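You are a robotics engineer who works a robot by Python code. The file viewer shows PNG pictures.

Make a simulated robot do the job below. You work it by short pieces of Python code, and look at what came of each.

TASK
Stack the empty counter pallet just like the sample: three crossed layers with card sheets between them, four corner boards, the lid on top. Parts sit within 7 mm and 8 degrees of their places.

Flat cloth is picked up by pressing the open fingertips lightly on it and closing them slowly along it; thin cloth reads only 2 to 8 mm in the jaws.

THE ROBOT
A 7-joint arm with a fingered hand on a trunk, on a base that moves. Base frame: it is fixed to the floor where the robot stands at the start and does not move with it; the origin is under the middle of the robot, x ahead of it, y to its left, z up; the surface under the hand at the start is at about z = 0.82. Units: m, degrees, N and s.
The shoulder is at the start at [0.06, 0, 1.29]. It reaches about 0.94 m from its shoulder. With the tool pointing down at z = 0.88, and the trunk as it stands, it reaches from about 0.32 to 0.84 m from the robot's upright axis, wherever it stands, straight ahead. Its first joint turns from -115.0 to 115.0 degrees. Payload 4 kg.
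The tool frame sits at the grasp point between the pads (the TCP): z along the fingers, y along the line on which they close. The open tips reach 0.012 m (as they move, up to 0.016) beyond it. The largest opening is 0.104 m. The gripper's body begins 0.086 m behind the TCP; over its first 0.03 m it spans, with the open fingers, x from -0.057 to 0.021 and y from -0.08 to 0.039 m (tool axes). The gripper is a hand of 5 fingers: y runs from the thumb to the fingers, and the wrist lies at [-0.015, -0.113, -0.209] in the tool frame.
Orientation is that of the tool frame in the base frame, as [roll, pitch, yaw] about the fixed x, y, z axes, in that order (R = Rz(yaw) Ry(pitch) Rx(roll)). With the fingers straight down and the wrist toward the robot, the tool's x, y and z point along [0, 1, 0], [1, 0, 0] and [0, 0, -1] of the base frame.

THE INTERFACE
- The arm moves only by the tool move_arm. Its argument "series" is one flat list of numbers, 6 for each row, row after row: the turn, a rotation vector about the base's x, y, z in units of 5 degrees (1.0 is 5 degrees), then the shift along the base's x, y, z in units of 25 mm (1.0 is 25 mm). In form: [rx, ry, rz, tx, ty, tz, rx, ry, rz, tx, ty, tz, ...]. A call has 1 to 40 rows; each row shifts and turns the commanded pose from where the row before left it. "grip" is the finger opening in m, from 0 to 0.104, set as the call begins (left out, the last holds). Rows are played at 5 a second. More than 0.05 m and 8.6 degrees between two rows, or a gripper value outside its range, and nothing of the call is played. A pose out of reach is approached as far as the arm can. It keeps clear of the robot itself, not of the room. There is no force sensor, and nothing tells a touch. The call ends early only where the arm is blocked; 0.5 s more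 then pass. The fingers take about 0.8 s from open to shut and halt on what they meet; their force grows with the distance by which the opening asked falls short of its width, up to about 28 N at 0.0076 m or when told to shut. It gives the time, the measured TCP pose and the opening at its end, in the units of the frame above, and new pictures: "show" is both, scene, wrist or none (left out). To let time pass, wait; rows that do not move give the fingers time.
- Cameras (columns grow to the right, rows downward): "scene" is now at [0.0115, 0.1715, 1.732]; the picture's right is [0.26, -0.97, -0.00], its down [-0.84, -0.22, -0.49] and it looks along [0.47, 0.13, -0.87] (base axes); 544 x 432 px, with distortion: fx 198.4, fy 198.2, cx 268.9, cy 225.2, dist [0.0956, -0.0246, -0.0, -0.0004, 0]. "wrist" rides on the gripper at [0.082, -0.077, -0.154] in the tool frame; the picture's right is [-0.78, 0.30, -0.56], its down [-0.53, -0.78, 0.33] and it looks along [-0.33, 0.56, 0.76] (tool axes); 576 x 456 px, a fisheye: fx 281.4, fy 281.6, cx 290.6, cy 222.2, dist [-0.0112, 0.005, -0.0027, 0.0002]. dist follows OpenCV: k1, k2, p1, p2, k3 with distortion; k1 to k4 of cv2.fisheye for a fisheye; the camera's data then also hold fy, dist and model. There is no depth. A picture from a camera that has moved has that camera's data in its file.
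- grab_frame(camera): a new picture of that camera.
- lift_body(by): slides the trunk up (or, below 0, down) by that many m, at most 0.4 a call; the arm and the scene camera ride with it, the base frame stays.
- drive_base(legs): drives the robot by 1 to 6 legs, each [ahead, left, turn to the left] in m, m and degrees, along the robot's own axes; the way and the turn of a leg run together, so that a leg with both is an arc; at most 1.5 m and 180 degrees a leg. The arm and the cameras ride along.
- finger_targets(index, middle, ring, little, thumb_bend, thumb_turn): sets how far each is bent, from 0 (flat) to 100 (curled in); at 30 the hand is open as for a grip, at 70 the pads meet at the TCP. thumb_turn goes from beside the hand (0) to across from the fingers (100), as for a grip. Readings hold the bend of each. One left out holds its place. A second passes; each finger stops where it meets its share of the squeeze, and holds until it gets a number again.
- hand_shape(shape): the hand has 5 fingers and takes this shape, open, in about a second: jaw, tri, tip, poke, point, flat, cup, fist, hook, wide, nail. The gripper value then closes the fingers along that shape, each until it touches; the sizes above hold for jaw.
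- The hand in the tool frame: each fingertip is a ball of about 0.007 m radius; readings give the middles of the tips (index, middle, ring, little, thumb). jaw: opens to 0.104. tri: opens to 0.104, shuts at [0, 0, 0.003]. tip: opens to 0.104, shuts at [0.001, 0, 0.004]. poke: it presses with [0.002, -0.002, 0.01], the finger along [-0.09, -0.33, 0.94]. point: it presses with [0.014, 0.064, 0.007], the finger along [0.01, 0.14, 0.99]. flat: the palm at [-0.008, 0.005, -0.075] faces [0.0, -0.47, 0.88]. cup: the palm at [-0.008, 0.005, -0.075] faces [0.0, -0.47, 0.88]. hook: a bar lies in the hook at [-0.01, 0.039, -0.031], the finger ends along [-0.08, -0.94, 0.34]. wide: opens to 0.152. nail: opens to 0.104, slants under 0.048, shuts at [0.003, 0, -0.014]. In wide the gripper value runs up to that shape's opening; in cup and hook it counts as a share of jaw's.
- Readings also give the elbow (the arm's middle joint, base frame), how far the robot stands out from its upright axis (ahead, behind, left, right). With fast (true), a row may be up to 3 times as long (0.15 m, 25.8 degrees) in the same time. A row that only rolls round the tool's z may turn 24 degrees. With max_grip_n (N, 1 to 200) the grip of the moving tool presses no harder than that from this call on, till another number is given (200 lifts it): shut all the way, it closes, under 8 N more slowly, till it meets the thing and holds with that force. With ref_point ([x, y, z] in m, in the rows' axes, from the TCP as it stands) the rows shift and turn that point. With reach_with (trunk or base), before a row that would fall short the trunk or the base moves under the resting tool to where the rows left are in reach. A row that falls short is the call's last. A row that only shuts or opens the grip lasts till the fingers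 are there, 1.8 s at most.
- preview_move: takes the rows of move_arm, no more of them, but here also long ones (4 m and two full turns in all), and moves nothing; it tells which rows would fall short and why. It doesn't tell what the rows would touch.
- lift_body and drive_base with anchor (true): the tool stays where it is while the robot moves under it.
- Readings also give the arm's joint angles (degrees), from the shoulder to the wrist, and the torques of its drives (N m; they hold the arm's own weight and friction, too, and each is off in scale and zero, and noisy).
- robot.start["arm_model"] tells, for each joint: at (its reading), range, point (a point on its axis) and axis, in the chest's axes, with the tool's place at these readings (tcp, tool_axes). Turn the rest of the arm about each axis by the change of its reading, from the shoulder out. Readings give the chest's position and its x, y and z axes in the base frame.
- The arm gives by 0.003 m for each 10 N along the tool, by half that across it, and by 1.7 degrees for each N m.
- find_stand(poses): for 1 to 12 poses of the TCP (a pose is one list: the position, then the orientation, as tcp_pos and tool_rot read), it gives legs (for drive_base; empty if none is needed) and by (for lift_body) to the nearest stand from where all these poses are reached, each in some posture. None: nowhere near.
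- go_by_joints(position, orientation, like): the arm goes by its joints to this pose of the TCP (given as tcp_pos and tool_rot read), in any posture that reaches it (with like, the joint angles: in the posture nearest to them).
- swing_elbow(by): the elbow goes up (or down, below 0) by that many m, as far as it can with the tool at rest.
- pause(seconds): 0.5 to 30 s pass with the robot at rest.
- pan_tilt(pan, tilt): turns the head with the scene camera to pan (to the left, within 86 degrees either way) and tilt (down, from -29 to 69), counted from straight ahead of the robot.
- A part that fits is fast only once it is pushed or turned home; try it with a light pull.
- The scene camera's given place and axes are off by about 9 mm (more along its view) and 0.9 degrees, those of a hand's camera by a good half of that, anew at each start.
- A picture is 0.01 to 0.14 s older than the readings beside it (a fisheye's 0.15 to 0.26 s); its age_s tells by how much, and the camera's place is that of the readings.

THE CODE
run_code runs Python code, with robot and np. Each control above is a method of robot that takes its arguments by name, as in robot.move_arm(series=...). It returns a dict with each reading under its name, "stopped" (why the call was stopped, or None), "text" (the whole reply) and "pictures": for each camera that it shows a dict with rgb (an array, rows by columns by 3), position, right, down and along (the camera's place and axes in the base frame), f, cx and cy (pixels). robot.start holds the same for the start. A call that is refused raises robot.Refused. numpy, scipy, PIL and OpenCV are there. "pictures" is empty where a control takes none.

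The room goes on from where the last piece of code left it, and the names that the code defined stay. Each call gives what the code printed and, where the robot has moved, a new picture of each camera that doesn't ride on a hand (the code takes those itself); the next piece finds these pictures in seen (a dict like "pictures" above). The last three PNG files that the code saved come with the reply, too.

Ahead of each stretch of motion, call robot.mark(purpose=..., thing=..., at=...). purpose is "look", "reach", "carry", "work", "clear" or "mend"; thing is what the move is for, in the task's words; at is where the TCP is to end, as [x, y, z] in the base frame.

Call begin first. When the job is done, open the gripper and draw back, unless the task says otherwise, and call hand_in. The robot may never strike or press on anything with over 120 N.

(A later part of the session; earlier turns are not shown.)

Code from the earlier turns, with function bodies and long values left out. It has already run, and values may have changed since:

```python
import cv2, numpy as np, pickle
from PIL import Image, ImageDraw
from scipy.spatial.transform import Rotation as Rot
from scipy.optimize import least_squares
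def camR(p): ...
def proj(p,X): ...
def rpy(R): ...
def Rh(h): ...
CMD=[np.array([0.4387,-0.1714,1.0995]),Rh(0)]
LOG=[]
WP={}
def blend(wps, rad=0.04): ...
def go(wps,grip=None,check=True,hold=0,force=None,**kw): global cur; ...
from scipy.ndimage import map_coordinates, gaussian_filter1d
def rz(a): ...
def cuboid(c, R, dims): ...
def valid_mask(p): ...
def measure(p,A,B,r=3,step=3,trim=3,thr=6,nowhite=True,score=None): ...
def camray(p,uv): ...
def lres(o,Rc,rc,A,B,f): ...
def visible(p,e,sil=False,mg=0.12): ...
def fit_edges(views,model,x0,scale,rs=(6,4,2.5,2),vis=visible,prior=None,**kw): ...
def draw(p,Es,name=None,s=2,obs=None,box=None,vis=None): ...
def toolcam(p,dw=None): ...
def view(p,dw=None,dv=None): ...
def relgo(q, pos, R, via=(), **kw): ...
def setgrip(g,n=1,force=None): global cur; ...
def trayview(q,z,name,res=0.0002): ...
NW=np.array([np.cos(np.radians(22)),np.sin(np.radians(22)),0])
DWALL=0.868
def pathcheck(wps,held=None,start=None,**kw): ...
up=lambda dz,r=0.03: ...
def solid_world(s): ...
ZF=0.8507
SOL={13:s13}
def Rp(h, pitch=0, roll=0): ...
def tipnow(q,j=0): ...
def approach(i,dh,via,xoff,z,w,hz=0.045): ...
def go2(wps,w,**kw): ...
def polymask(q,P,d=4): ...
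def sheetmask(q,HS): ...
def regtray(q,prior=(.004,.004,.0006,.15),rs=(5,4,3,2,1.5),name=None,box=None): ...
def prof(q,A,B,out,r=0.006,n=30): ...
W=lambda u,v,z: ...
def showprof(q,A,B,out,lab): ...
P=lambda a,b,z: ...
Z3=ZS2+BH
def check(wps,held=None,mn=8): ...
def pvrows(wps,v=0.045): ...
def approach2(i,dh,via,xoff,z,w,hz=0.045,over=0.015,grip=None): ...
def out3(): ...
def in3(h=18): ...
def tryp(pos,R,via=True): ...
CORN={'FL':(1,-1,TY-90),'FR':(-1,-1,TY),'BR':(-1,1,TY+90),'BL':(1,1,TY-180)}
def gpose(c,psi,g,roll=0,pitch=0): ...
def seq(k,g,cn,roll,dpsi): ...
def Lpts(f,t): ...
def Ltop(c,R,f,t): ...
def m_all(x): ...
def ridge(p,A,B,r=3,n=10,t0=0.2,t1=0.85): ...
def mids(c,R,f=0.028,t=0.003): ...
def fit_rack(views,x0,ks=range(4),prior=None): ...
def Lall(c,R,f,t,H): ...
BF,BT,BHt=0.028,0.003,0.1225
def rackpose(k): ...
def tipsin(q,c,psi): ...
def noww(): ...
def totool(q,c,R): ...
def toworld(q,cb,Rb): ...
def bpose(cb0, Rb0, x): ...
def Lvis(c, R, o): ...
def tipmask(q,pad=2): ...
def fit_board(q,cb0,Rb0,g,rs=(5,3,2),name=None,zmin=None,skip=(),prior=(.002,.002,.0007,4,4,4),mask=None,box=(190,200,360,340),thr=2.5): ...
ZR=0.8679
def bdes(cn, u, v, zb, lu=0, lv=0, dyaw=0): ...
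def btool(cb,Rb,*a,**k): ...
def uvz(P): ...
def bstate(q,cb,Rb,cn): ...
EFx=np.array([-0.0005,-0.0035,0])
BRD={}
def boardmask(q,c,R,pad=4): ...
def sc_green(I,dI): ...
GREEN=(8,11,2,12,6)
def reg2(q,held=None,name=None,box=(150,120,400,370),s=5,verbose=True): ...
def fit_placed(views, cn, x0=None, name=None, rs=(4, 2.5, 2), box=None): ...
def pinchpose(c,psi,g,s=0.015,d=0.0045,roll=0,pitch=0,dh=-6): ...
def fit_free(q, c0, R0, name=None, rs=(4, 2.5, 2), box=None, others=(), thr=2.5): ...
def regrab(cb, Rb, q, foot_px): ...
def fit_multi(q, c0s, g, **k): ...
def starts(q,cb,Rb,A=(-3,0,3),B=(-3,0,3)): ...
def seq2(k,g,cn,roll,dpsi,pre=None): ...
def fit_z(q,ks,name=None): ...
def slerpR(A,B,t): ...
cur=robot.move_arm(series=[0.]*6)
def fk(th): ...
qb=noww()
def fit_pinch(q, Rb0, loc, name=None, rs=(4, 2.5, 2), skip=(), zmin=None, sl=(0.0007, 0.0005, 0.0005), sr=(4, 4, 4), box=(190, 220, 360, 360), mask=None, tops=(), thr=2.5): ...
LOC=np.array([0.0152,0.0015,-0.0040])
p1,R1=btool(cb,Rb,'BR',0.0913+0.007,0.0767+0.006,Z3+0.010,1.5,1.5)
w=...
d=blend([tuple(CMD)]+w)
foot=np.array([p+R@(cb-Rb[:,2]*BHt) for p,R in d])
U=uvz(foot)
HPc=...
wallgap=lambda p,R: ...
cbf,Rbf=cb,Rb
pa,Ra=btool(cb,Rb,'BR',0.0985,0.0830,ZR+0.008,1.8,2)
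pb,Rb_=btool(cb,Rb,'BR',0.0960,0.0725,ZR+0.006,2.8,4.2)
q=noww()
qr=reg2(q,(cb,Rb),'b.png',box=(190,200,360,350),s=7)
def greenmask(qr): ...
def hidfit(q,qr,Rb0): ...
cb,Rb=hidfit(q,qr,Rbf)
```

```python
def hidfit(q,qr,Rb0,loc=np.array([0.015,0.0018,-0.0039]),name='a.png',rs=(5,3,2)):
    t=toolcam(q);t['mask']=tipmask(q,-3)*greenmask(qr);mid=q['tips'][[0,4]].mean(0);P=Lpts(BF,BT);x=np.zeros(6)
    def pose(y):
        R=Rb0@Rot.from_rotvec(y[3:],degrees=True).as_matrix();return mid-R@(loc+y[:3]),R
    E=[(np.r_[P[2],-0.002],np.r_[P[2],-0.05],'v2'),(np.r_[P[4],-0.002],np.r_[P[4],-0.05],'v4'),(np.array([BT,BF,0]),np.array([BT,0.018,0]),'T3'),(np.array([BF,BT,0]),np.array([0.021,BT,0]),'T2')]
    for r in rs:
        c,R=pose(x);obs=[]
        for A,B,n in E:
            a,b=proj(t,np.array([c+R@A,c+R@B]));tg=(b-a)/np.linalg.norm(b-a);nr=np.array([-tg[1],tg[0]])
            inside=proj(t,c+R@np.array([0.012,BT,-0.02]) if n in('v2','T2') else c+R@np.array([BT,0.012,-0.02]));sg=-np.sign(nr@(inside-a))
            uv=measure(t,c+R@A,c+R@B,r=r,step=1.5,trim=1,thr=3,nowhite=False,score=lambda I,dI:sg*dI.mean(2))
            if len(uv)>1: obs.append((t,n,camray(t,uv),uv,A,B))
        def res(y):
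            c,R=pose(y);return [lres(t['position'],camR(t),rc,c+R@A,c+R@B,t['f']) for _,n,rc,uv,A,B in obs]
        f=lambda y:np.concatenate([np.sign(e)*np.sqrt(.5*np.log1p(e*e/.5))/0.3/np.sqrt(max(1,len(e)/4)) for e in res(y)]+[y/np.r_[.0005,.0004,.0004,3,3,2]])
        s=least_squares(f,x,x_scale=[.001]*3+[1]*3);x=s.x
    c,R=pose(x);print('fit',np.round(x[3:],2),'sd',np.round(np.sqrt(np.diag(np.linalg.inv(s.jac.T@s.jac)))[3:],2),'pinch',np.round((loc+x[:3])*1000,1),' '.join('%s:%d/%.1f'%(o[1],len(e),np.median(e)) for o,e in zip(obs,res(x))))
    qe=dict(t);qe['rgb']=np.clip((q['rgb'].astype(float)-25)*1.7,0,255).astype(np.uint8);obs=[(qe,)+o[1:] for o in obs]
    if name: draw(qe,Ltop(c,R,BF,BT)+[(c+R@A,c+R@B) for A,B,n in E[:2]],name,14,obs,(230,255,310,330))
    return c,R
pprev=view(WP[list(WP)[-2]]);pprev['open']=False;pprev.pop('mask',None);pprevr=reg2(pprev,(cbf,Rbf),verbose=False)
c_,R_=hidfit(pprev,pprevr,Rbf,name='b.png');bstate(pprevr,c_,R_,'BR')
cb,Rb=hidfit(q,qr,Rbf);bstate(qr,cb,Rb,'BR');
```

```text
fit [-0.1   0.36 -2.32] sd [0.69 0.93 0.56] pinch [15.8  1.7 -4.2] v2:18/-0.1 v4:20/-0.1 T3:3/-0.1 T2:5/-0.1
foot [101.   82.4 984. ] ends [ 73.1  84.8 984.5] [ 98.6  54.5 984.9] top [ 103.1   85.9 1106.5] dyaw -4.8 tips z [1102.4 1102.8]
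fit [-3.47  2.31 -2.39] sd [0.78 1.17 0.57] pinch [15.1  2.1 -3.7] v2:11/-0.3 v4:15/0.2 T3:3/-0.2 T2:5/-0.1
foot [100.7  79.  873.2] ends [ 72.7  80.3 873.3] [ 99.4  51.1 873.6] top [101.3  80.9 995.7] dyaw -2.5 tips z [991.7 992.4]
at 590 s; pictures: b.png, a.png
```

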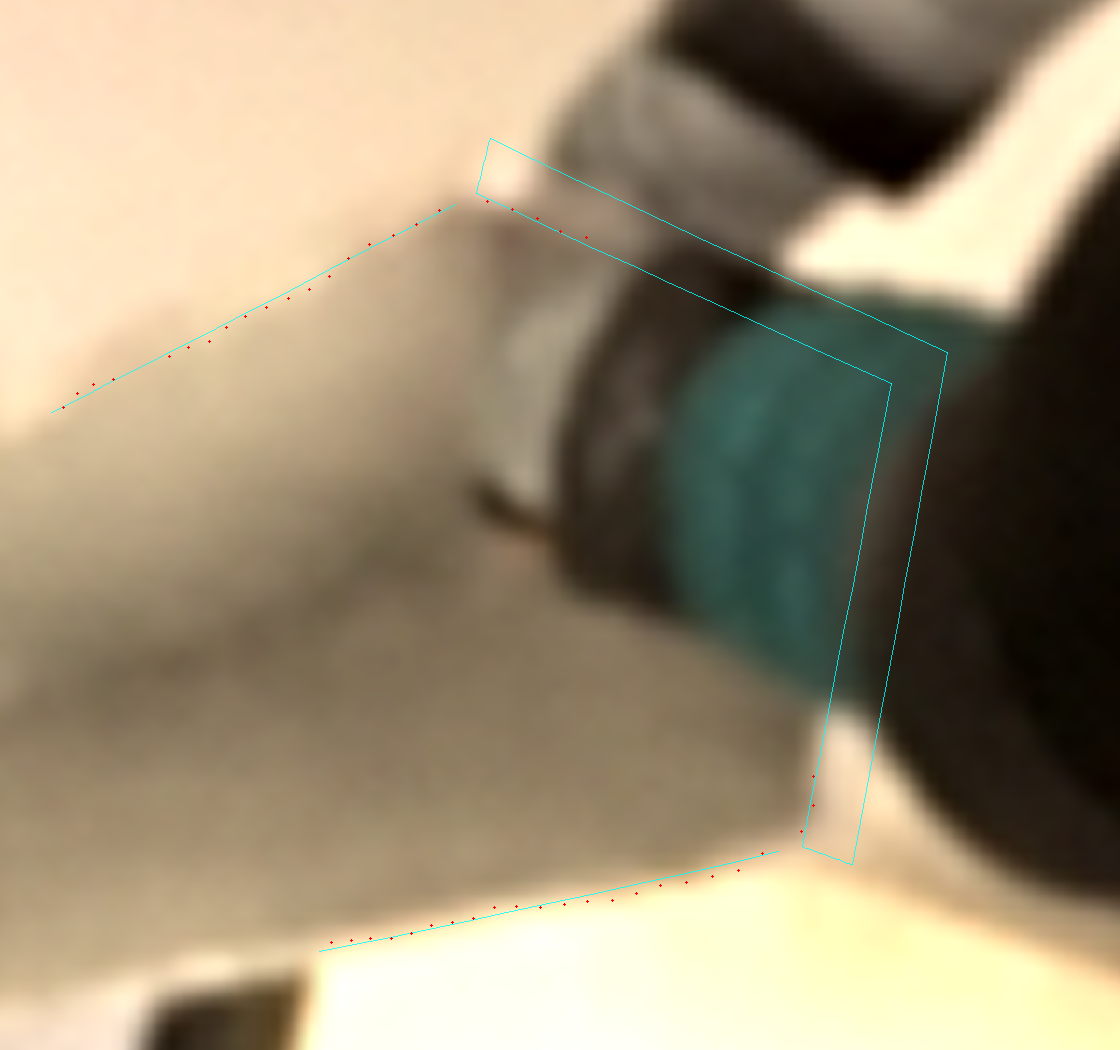

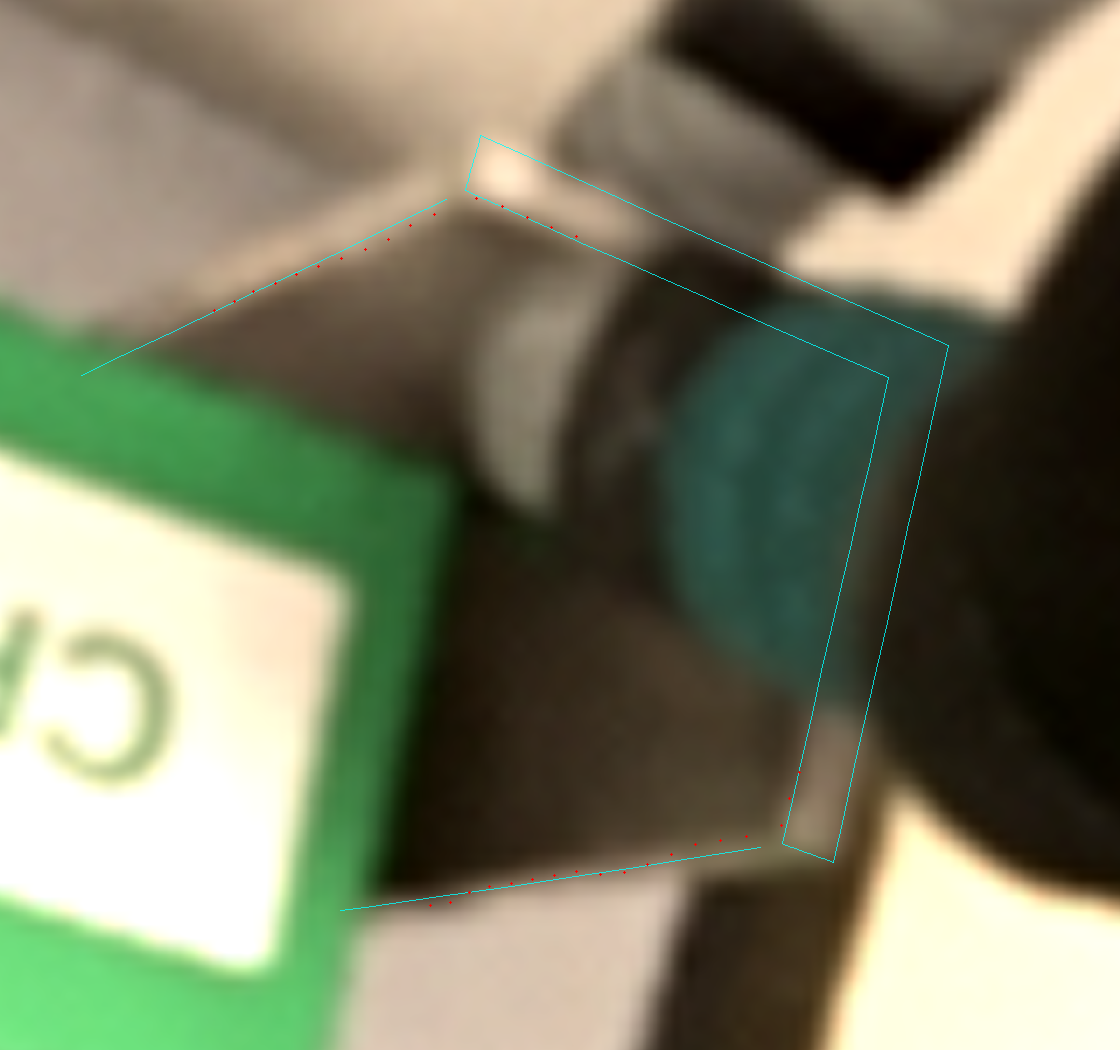

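```python
def lean_for(foot,top): return float(np.degrees(np.arcsin((top-foot)/BHt)))
pa,Ra=btool(cbf,Rbf,'BR',0.0950,0.0670,ZR+0.005,lean_for(0.095,0.1005),lean_for(0.067,0.0835))
print(wallgap(pa,Ra))
relgo(qr,pa,Ra,v=0.004,v0=0.004,v1=0.002,hold=3)
q=noww();qr=reg2(q,(cb,Rb),verbose=False);bstate(qr,cbf,Rbf,'BR')
cb,Rb=hidfit(q,qr,Rb);bstate(qr,cb,Rb,'BR');print(np.round(Rot.from_matrix(Rbf.T@Rb).as_rotvec(degrees=True),2))
```

```text
11.2
t 591.8 tcp [ 0.8893 -0.0707  0.9964] err mm [ 1.5 -2.1 -0.1] rot err [ 0.33 -0.6   0.2 ] w 0.0 stopped None
foot [ 95.   67.9 873.7] ends [ 67.   67.8 875.1] [ 95.2  40.1 877.3] top [101.2  83.7 995. ] dyaw 0.1 tips z [992.6 992.7]
fit [-3.22  2.39  1.85] sd [0.63 1.01 0.57] pinch [15.5  2.1 -3.8] v2:11/-0.4 v4:15/0.1 T3:4/-0.1 T2:5/-0.1
foot [105.1  80.8 874.5] ends [ 77.1  80.8 873.6] [105.   52.8 874.9] top [101.   82.6 997. ] dyaw -0.1 tips z [992.6 992.7]
[-6.6   4.82 -0.55]
at 592 s; pictures: scene, a.png
```

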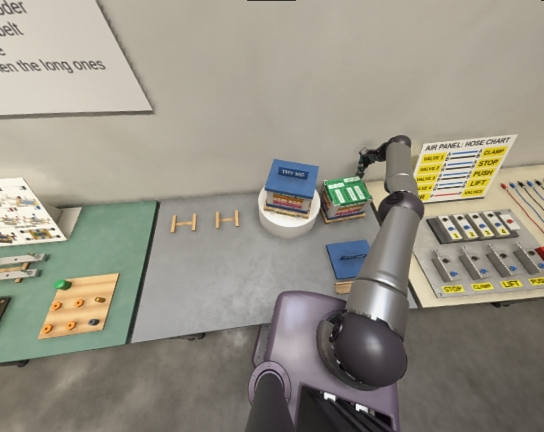

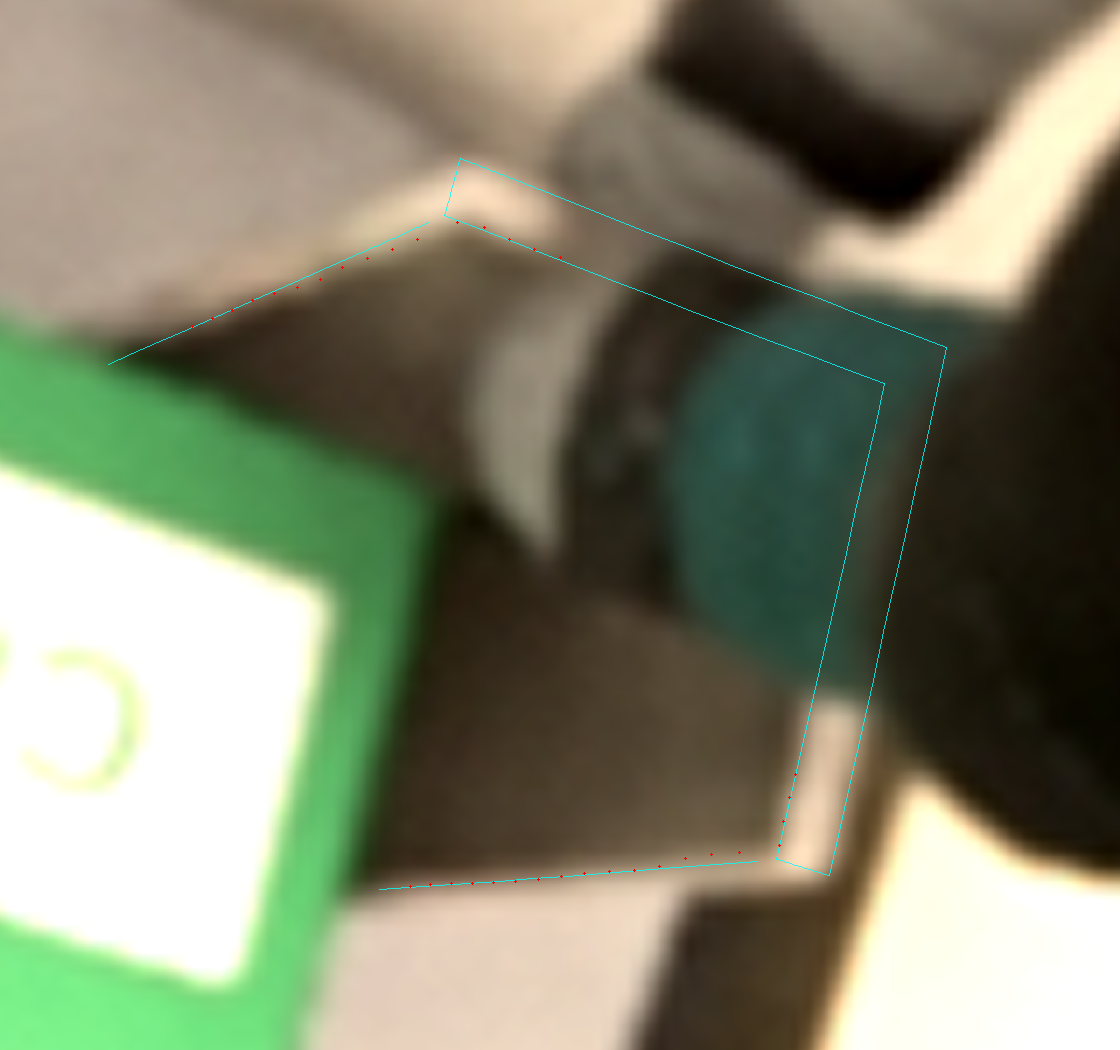

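```python
pa,Ra=btool(cbf,Rbf,'BR',0.0865,0.0690,ZR+0.0045,lean_for(0.0865,0.0975),lean_for(0.069,0.0830))
relgo(qr,pa,Ra,v=0.003,v0=0.003,v1=0.002,hold=3)
q=noww();qr=reg2(q,(cb,Rb),verbose=False);bstate(qr,cbf,Rbf,'BR')
cb,Rb=hidfit(q,qr,Rb,name='b.png');bstate(qr,cb,Rb,'BR');print(np.round(Rot.from_matrix(Rbf.T@Rb).as_rotvec(degrees=True),2),q['tips'][[0,4]]);qtop=q
dz=tipnow(qr,4)[2]/1000-0.9838;print('down by',dz)
go([(CMD[0]-[0,0,dz+0.0005],CMD[1])],v=0.003,v0=0.003,v1=0.002,hold=3)
q=noww();qr=reg2(q,(cb,Rb),verbose=False);bstate(qr,cbf,Rbf,'BR')
cb,Rb=hidfit(q,qr,Rb);bstate(qr,cb,Rb,'BR');print(np.round(Rot.from_matrix(Rbf.T@Rb).as_rotvec(degrees=True),2),q['tips'][[0,4]],cur['joint torques'],LOG[-2][2]['joint torques'])
```

```text
t 593.5 tcp [ 0.8865 -0.0669  0.9955] err mm [ 0.9 -1.2 -0.1] rot err [-0.06 -0.34 -0.33] w 0.0 stopped None
foot [ 86.5  68.1 873.2] ends [ 58.6  68.4 875.6] [ 86.4  40.3 876.5] top [ 97.3  82.6 994.4] dyaw -0.7 tips z [991.3 994. ]
fit [ 0.65  0.14 -1.02] sd [0.86 0.99 0.51] pinch [14.8  1.4 -3.5] v2:12/-0.1 v4:11/0.2 T3:4/-0.1 T2:5/-0.0
foot [ 97.9  80.5 873.7] ends [ 69.9  81.4 873.7] [ 97.   52.5 874.2] top [ 98.   82.5 996.2] dyaw -2.0 tips z [991.3 994. ]
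[-5.99  4.89 -1.6 ] [[ 0.0007  0.0067  0.0048]
 [-0.0009 -0.0068  0.0027]]
down by 0.010199999999999987
t 595.0 tcp [ 0.886  -0.0689  0.9857] err mm [ 0.4 -3.2  0.8] rot err [-0.13 -0.46 -0.34] w 0.0 stopped None
foot [ 86.7  68.  863.2] ends [ 58.8  68.4 865.6] [ 86.7  40.2 866.5] top [ 97.2  82.5 984.4] dyaw -0.7 tips z [981.3 984. ]
fit [-1.64  1.36  0.16] sd [0.89 1.17 0.48] pinch [15.1  1.6 -3.7] v2:8/-0.2 v4:7/0.1 T3:4/-0.1 T2:5/0.0
foot [101.4  84.  864.3] ends [ 73.4  84.9 863.6] [100.5  56.  863.9] top [ 98.2  82.5 986.7] dyaw -1.8 tips z [981.3 984. ]
[-7.6   6.28 -1.45] [[ 0.0007  0.0067  0.0048]
 [-0.0009 -0.0068  0.0027]] [-0.66, -30.89, 1.0, -3.45, 0.34, -0.48, -0.05] [-0.67, -33.28, 1.14, -3.99, 0.43, -0.84, -0.06]
at 595 s; pictures: scene, b.png, a.png
```

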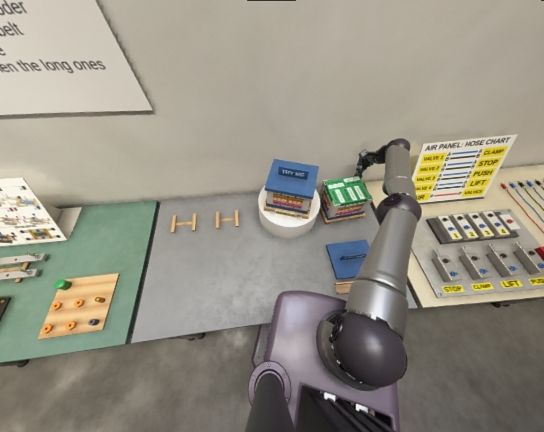

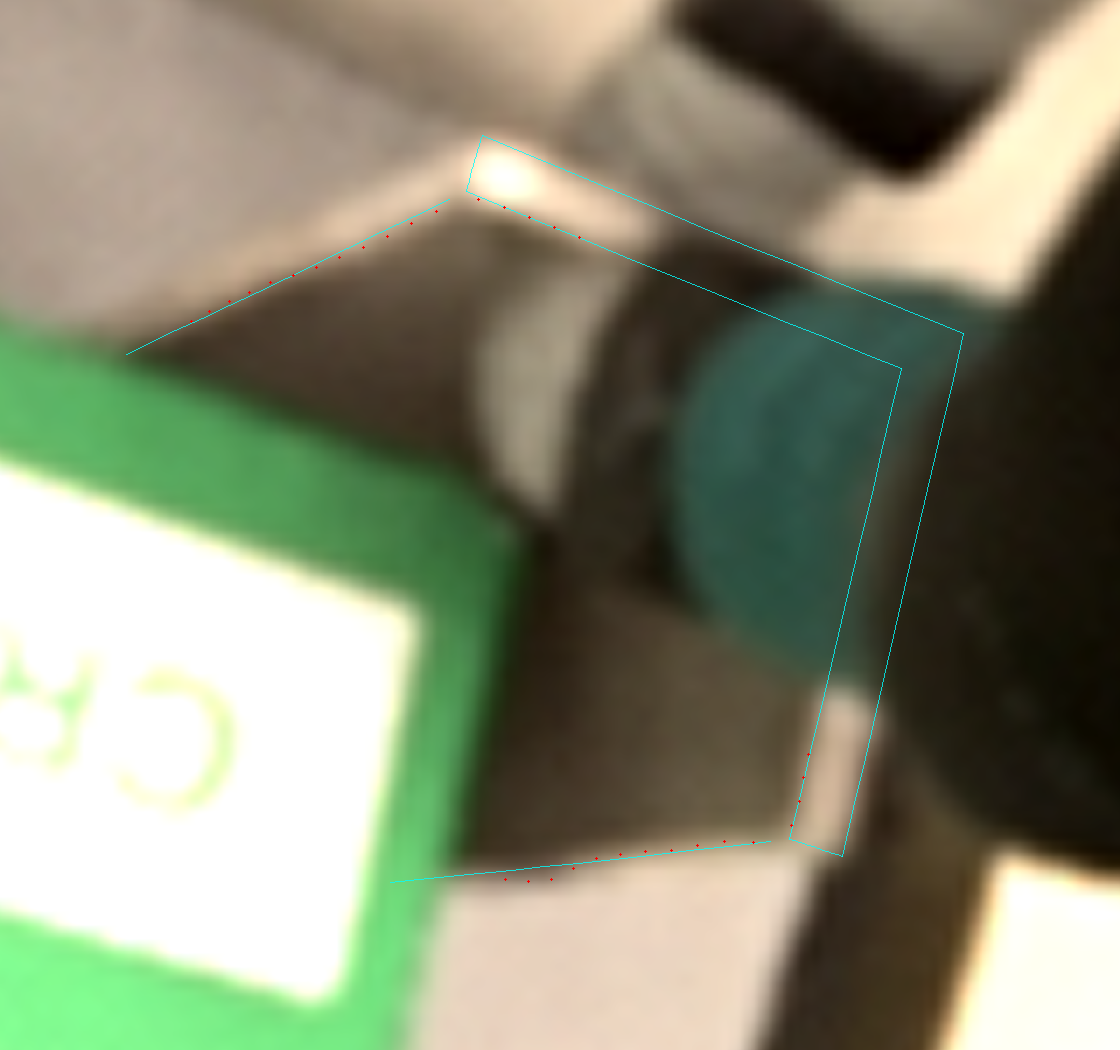

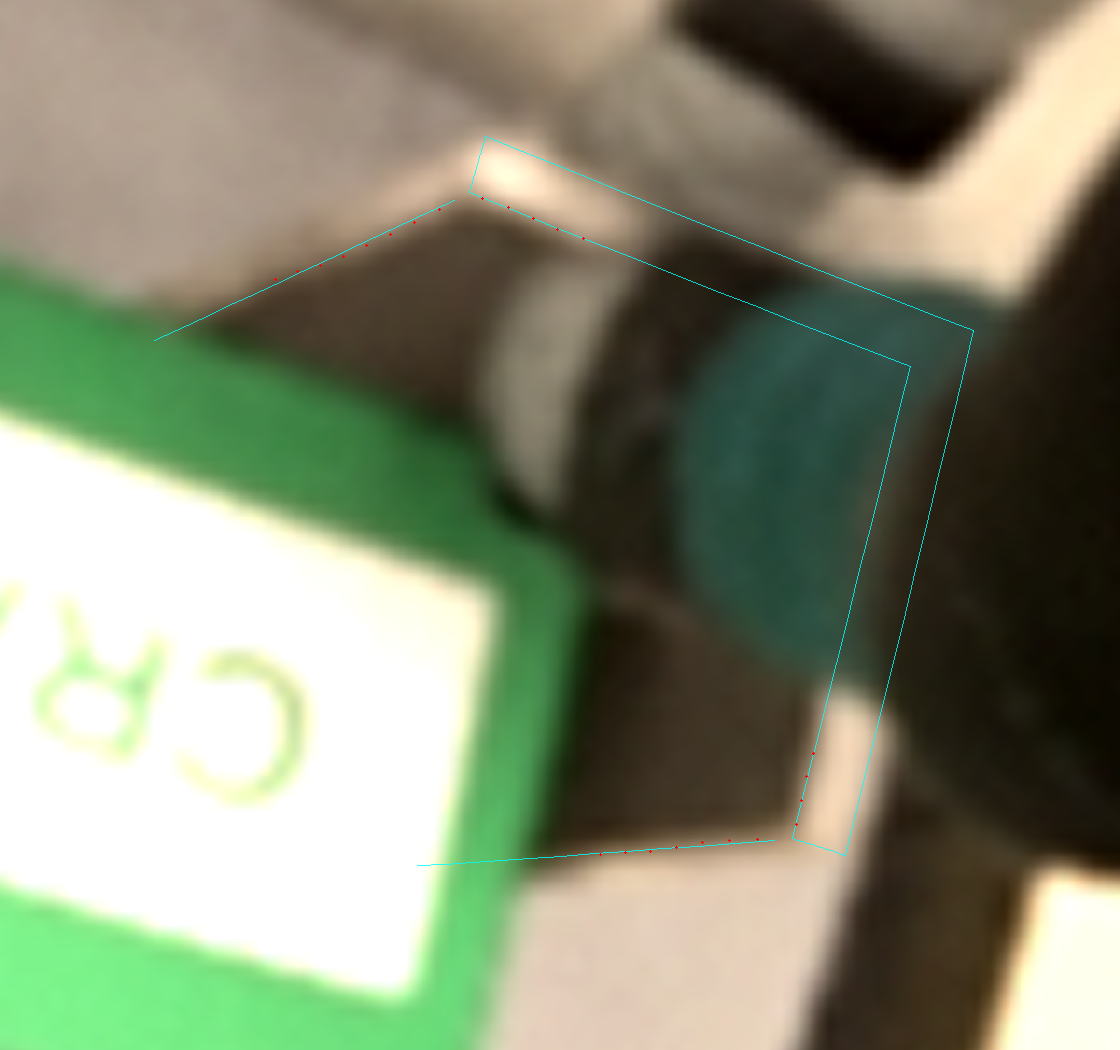

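```python
pa,Ra=btool(cbf,Rbf,'BR',0.0885,0.0730,0.8632,lean_for(0.0885,0.0940),lean_for(0.073,0.0790))
relgo(qr,pa,Ra,v=0.004,v0=0.004,v1=0.003,hold=2)
q=noww();qr=reg2(q,(cb,Rb),verbose=False);bstate(qr,cbf,Rbf,'BR')
robot.mark(purpose='clear',thing='corner board',at=[float(a) for a in CMD[0]+[0,0,0.05]])
setgrip(0.013,n=1,force=200)
cur=robot.move_arm(series=[0.]*6);print(cur['fingertips'],cur['gripper_width'])
BRD['BR']=bdes('BR',0.0912,0.076,ZF,0.5,0.5)
q=noww();q1=reg2(q,verbose=False);draw(q1,Ltop(*BRD['BR'],BF,BT),'a.png',7,None,(190,210,360,350));
```

```text
t 597.0 tcp [ 0.8799 -0.067   0.988 ] err mm [-0.9 -2.6  2.7] rot err [ 0.24 -0.54 -0.03] w 0.0 stopped None
foot [ 87.8  74.6 863.9] ends [ 59.8  74.5 865.3] [ 88.   46.7 865.1] top [ 93.8  80.1 986.1] dyaw 0.2 tips z [983.  983.7]
t 599.2 tcp [ 0.8795 -0.0671  0.9882] err mm [-1.3 -2.7  2.9] rot err [ 0.4  -0.38 -0.33] w 0.0132 stopped None
[64.0, 93.0, 95.0, 96.0, 65.0, 100.0] [[0.0002, 0.0148, 0.0039], [-0.0096, -0.0043, -0.0471], [-0.0257, -0.0075, -0.0544], [-0.0366, -0.0081, -0.0618], [0.0003, -0.016, 0.0028]]
[[0.0002, 0.0148, 0.0039], [-0.0096, -0.0043, -0.0471], [-0.0257, -0.0075, -0.0544], [-0.0366, -0.0081, -0.0618], [0.0003, -0.016, 0.0028]] 0.0131
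at 600 s; pictures: scene, a.png
```

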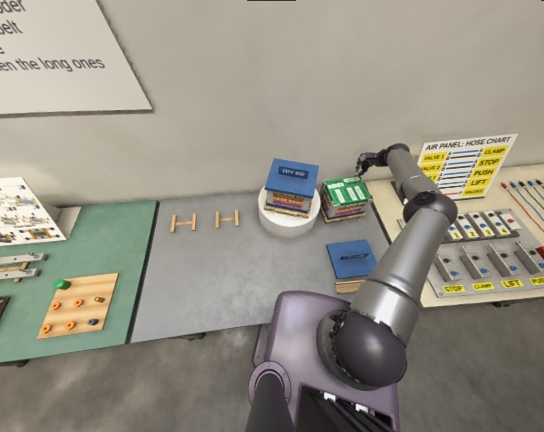

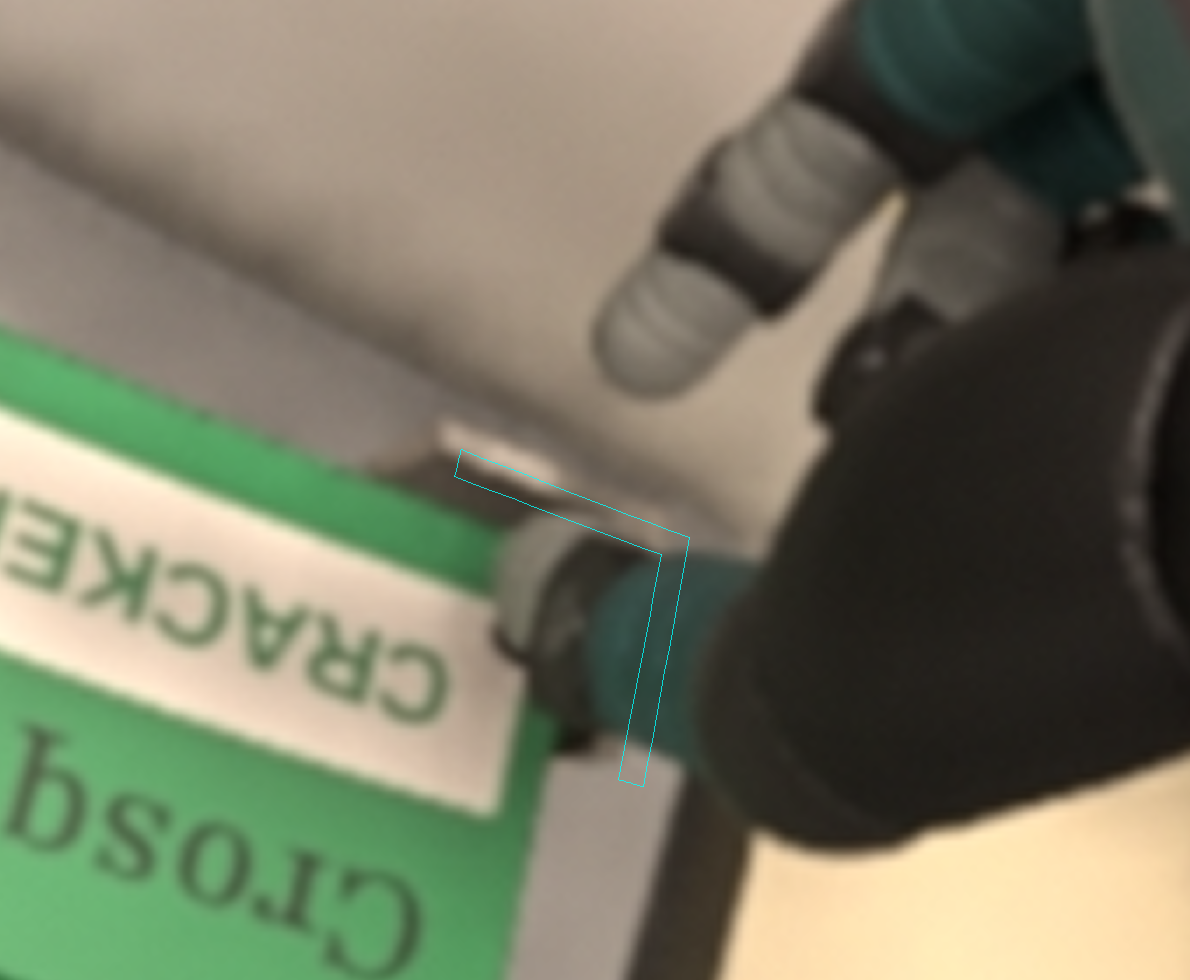

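```python
go([up(0.025,0.015),(np.r_[W(-0.05,0.03,1.055)],Rp(20,0,0))],v=0.025,v0=0.008,v1=0.012,hold=3)
BRD['BR']=bdes('BR',0.0905,0.076,ZF,0,1.8)
q2=noww();q2=reg2(q2,name='b.png',box=(30,130,380,450),s=4);q1=reg2(q,verbose=False)
def tops_in(views,z=0.9735):
    out={}
    for cn,(c0,R0) in BRD.items():
        x=np.zeros(4);c0=np.r_[c0[:2],z];psi=CORN[cn][2]
        mod=lambda x:mids(c0+np.r_[x[:2],x[3]],rz(psi+x[2]))
        for r in (4,2):
            obs=[]
            for p in views:
                p=dict(p);p['mask']=tipmask(p)
                for k,e in enumerate(mod(x)):
                    o=ridge(p,*e,r=r,t0=0.15,t1=0.85)
                    if len(o)>2: obs.append((p,k,camray(p,o[:,:2])))
            if not obs: break
            x=least_squares(lambda y:np.concatenate([lres(p['position'],camR(p),rc,*mod(y)[k],p['f']) for p,k,rc in obs]+[y/[.01,.01,2,.002]]),x,x_scale=[.001,.001,1,.001],loss='cauchy',f_scale=0.7).x
        c=c0+np.r_[x[:2],x[3]];R=rz(psi+x[2]);out[cn]=(c,R);print(cn,np.round(uvz(c)*1000,1),'yaw %.1f'%x[2],[(k,len(rc)) for p,k,rc in obs])
    return out
TP=tops_in([q2]);trayview(q2,Z3,'a.png');
```

```text
t 601.2 tcp [ 0.8244 -0.0646  1.053 ] err mm [-0.7 -2.8 -2. ] rot err [ 0.04 -0.41 -0.4 ] w 0.0114 stopped None
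reg [-1.81  2.27  0.93  0.1 ] b8:6/-1.0 b8:28/-0.5 b8:3/0.5 b8:24/0.2 b11:6/-0.0 b11:27/-0.1 b11:6/-0.3 b11:27/-0.0 b2:5/-1.3 b2:22/0.1 b2:15/0.0 b12:22/-0.5 b12:5/-0.9 b12:14/0.5 b6:5/-1.4 b6:12/1.1 b6:7/-1.3 g8:21/-0.4 g8:9/-0.0 g11:21/0.7 g2:17/-0.3 g12:18/-0.1 g12:8/0.8 g6:9/-1.5
FL [ 95.8 -77.9 973.5] yaw 0.0 [(0, 10), (1, 10)]
FR [-94.2 -81.1 973.5] yaw -0.7 [(0, 10), (1, 10)]
BL [ 93.7  79.4 973.5] yaw 0.1 [(0, 10), (1, 10)]
BR [-92.9  79.6 973.5] yaw -0.1 [(0, 3), (1, 6)]
at 601 s; pictures: scene, b.png, a.png
```

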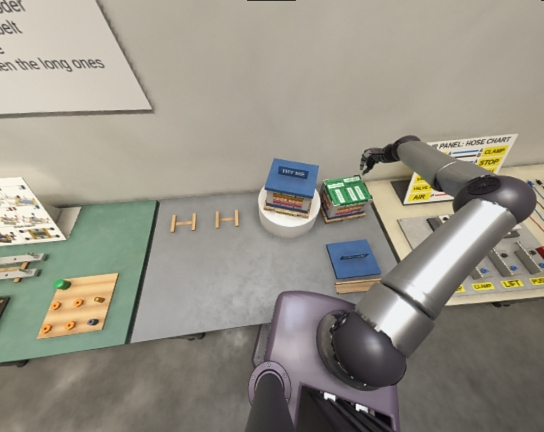

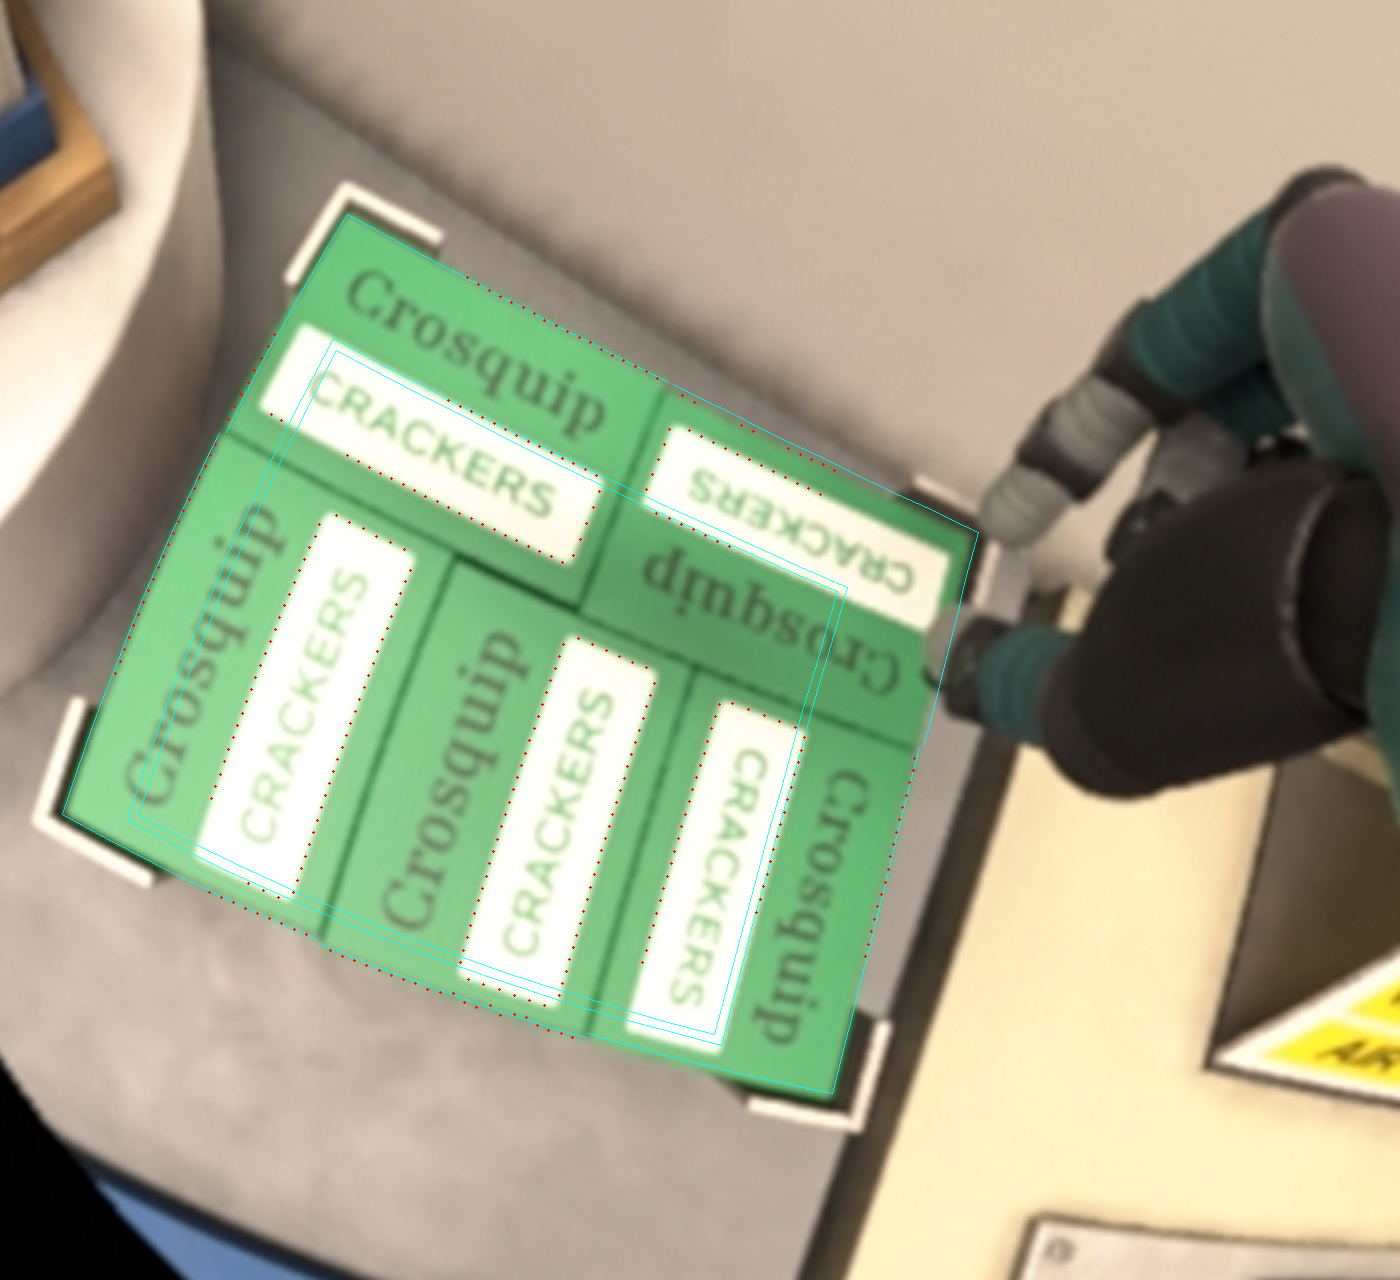

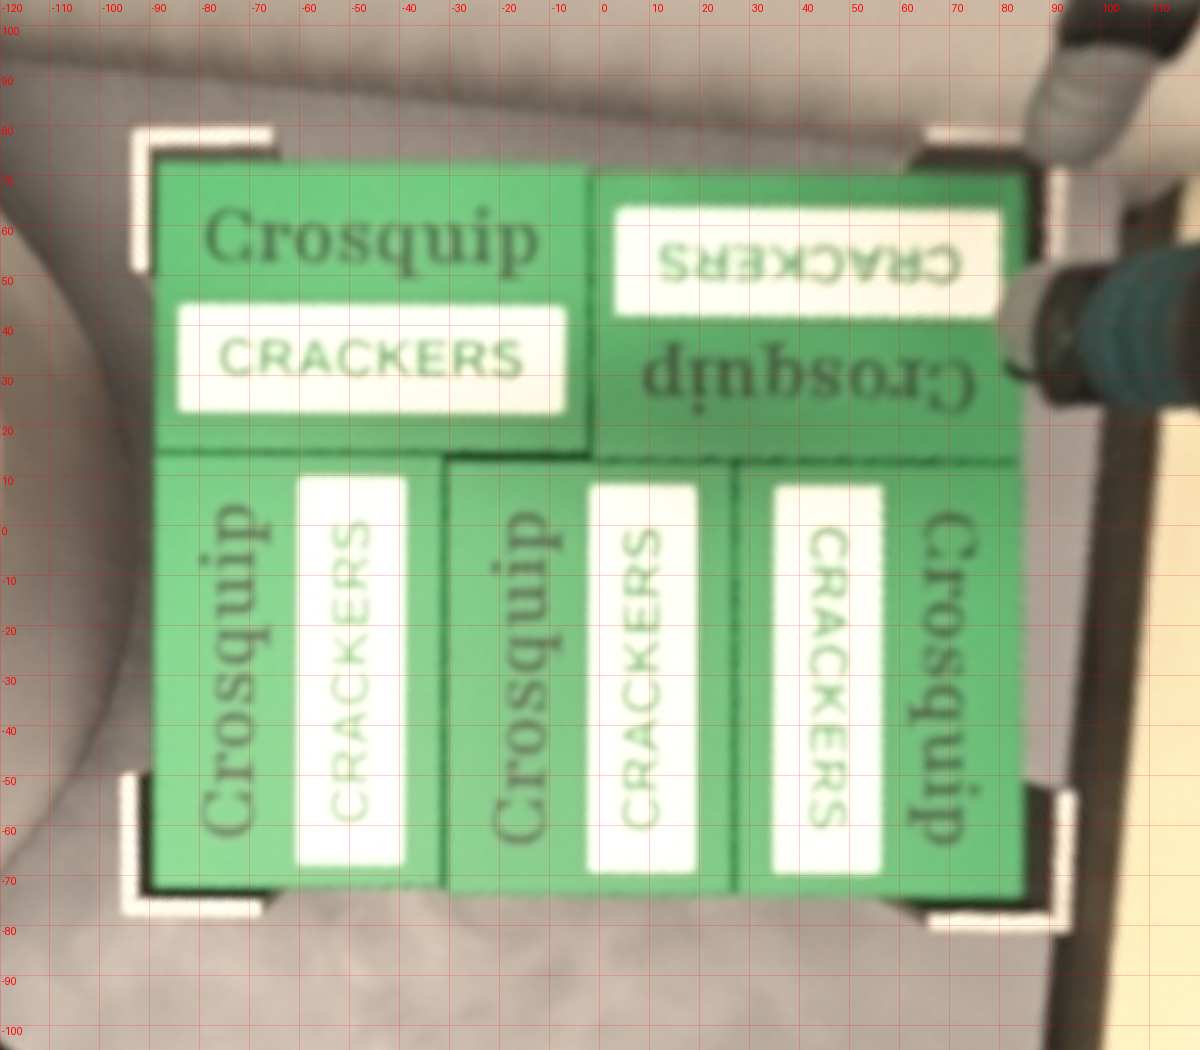

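```python
VL=[]
for k in ('w176','w177','w178','w180'):
    p=view(WP[k]);p['open']=False;p.pop('mask',None);valid_mask(p);VL.append(p)
VL.append(qb) if False else None
for k in list(WP)[185:]:
    p=view(WP[k]);p['open']=False;p.pop('mask',None)
    if abs(p['tt'][0]-0.388)<0.004 and abs(p['tt'][1]+0.2)<0.006: valid_mask(p);VL.append(p);print(k)
def sc_blue(I,dI):
    B=(I[...,2]-I[...,0]);return np.abs(gaussian_filter1d(B,2,axis=1,order=1)*4)
def lidE(x): return cuboid(np.array(x[:3]),rz(x[3]),(x[4],x[5],x[6]))
def signE(x,y): 
    R=rz(x[3]);return cuboid(np.array(x[:3])+R@[y[0],y[1],y[4]],R,(y[2],y[3],y[4]))
x0=np.array([0.491,-0.115,0.838,22,0.166,0.196,0.019]);y0=np.array([0,0,0.004,0.12,0.045])
ims=[draw(p,lidE(x0)+signE(x0,y0),None,2.5,None,b) if False else draw(p,lidE(x0)+signE(x0,y0),None,3,None,b) for p,b in ((VL[1],(70,60,290,270)),(VL[4],(0,160,220,410)))]
Image.fromarray(ims[0]).save('a.png');Image.fromarray(ims[1]).save('b.png')
```

```text
w188
w189
w190
at 601 s; pictures: a.png, b.png
```

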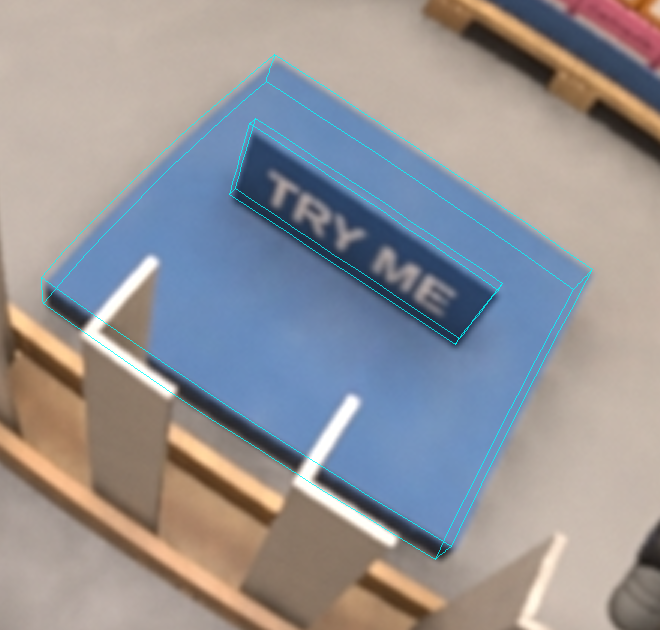

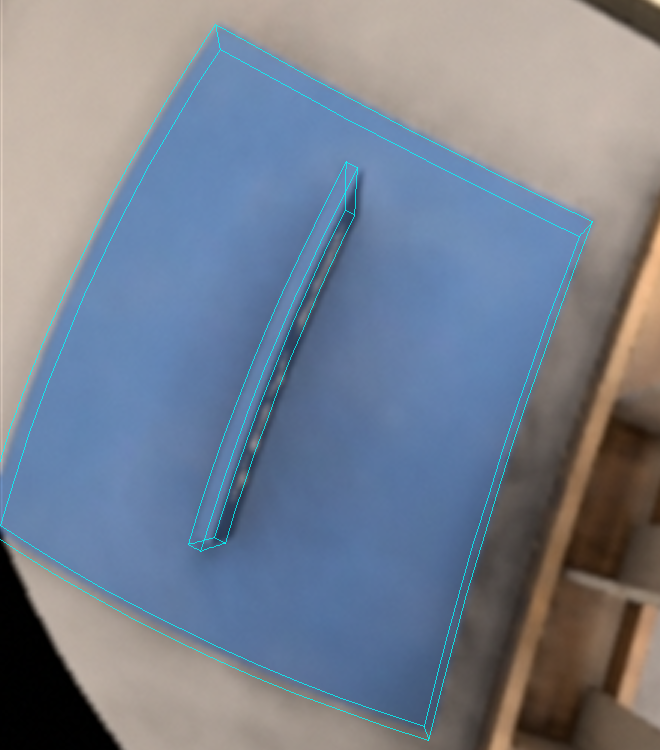

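```python
def rackmask(p,ks):
    m=valid_mask(p)*tipmask(p)
    for k in ks: m=m*boardmask(p,rackpose(k)[0],rz(rackpose(k)[1]),3)
    r=dict(p);r['mask']=m;return r
VLm=[rackmask(p,(0,1,2,3)) for p in VL]
x,obs,e=fit_edges(VLm,lambda x:lidE(x)[:8],x0,[.001,.001,.001,1,.001,.001,.001],nowhite=False,vis=lambda p,e:visible(p,e,mg=0.2))
print(np.round(x,4),e);LID=x
for p in VLm:
    xx,_,e=fit_edges([p],lambda y:lidE(np.r_[y[0],y[1],LID[2],y[2],y[3],y[4],LID[6]])[:8],LID[[0,1,3,4,5]],[.001,.001,1,.001,.001],nowhite=False,rs=(3,2),vis=lambda p,e:visible(p,e,mg=0.2));print(np.round(xx,4),round(e,2))
y,obs2,e=fit_edges(VLm,lambda y:signE(LID,y),y0,[.001]*5,nowhite=False,rs=(4,2.5,2),thr=4);print(np.round(y,4),e);SIGN=y
draw(VLm[1],lidE(LID)+signE(LID,y),'a.png',5,obs+obs2,(70,60,290,270));draw(VLm[4],lidE(LID)+signE(LID,y),'b.png',5,obs+obs2,(0,160,220,410));
```

```text
[ 0.4919 -0.1164  0.8354 22.2913  0.1663  0.1965  0.0146] 0.26618768532715265
[ 0.4917 -0.1166 22.2657  0.1667  0.1965] 0.05
[ 0.4918 -0.1164 22.2355  0.1667  0.1965] 0.06
[ 0.4922 -0.1166 22.2474  0.1663  0.1963] 0.07
[ 0.4935 -0.1171 22.2641  0.167   0.1967] 0.05
[ 0.4915 -0.117  22.2331  0.1661  0.1964] 0.08
[ 0.4918 -0.1161 22.3369  0.166   0.1961] 0.09
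[ 0.492  -0.116  22.3554  0.1666  0.1968] 0.09
[ 0.0006 -0.0004  0.0052  0.1192  0.0389] 0.36911336345944323
at 601 s; pictures: a.png, b.png
```

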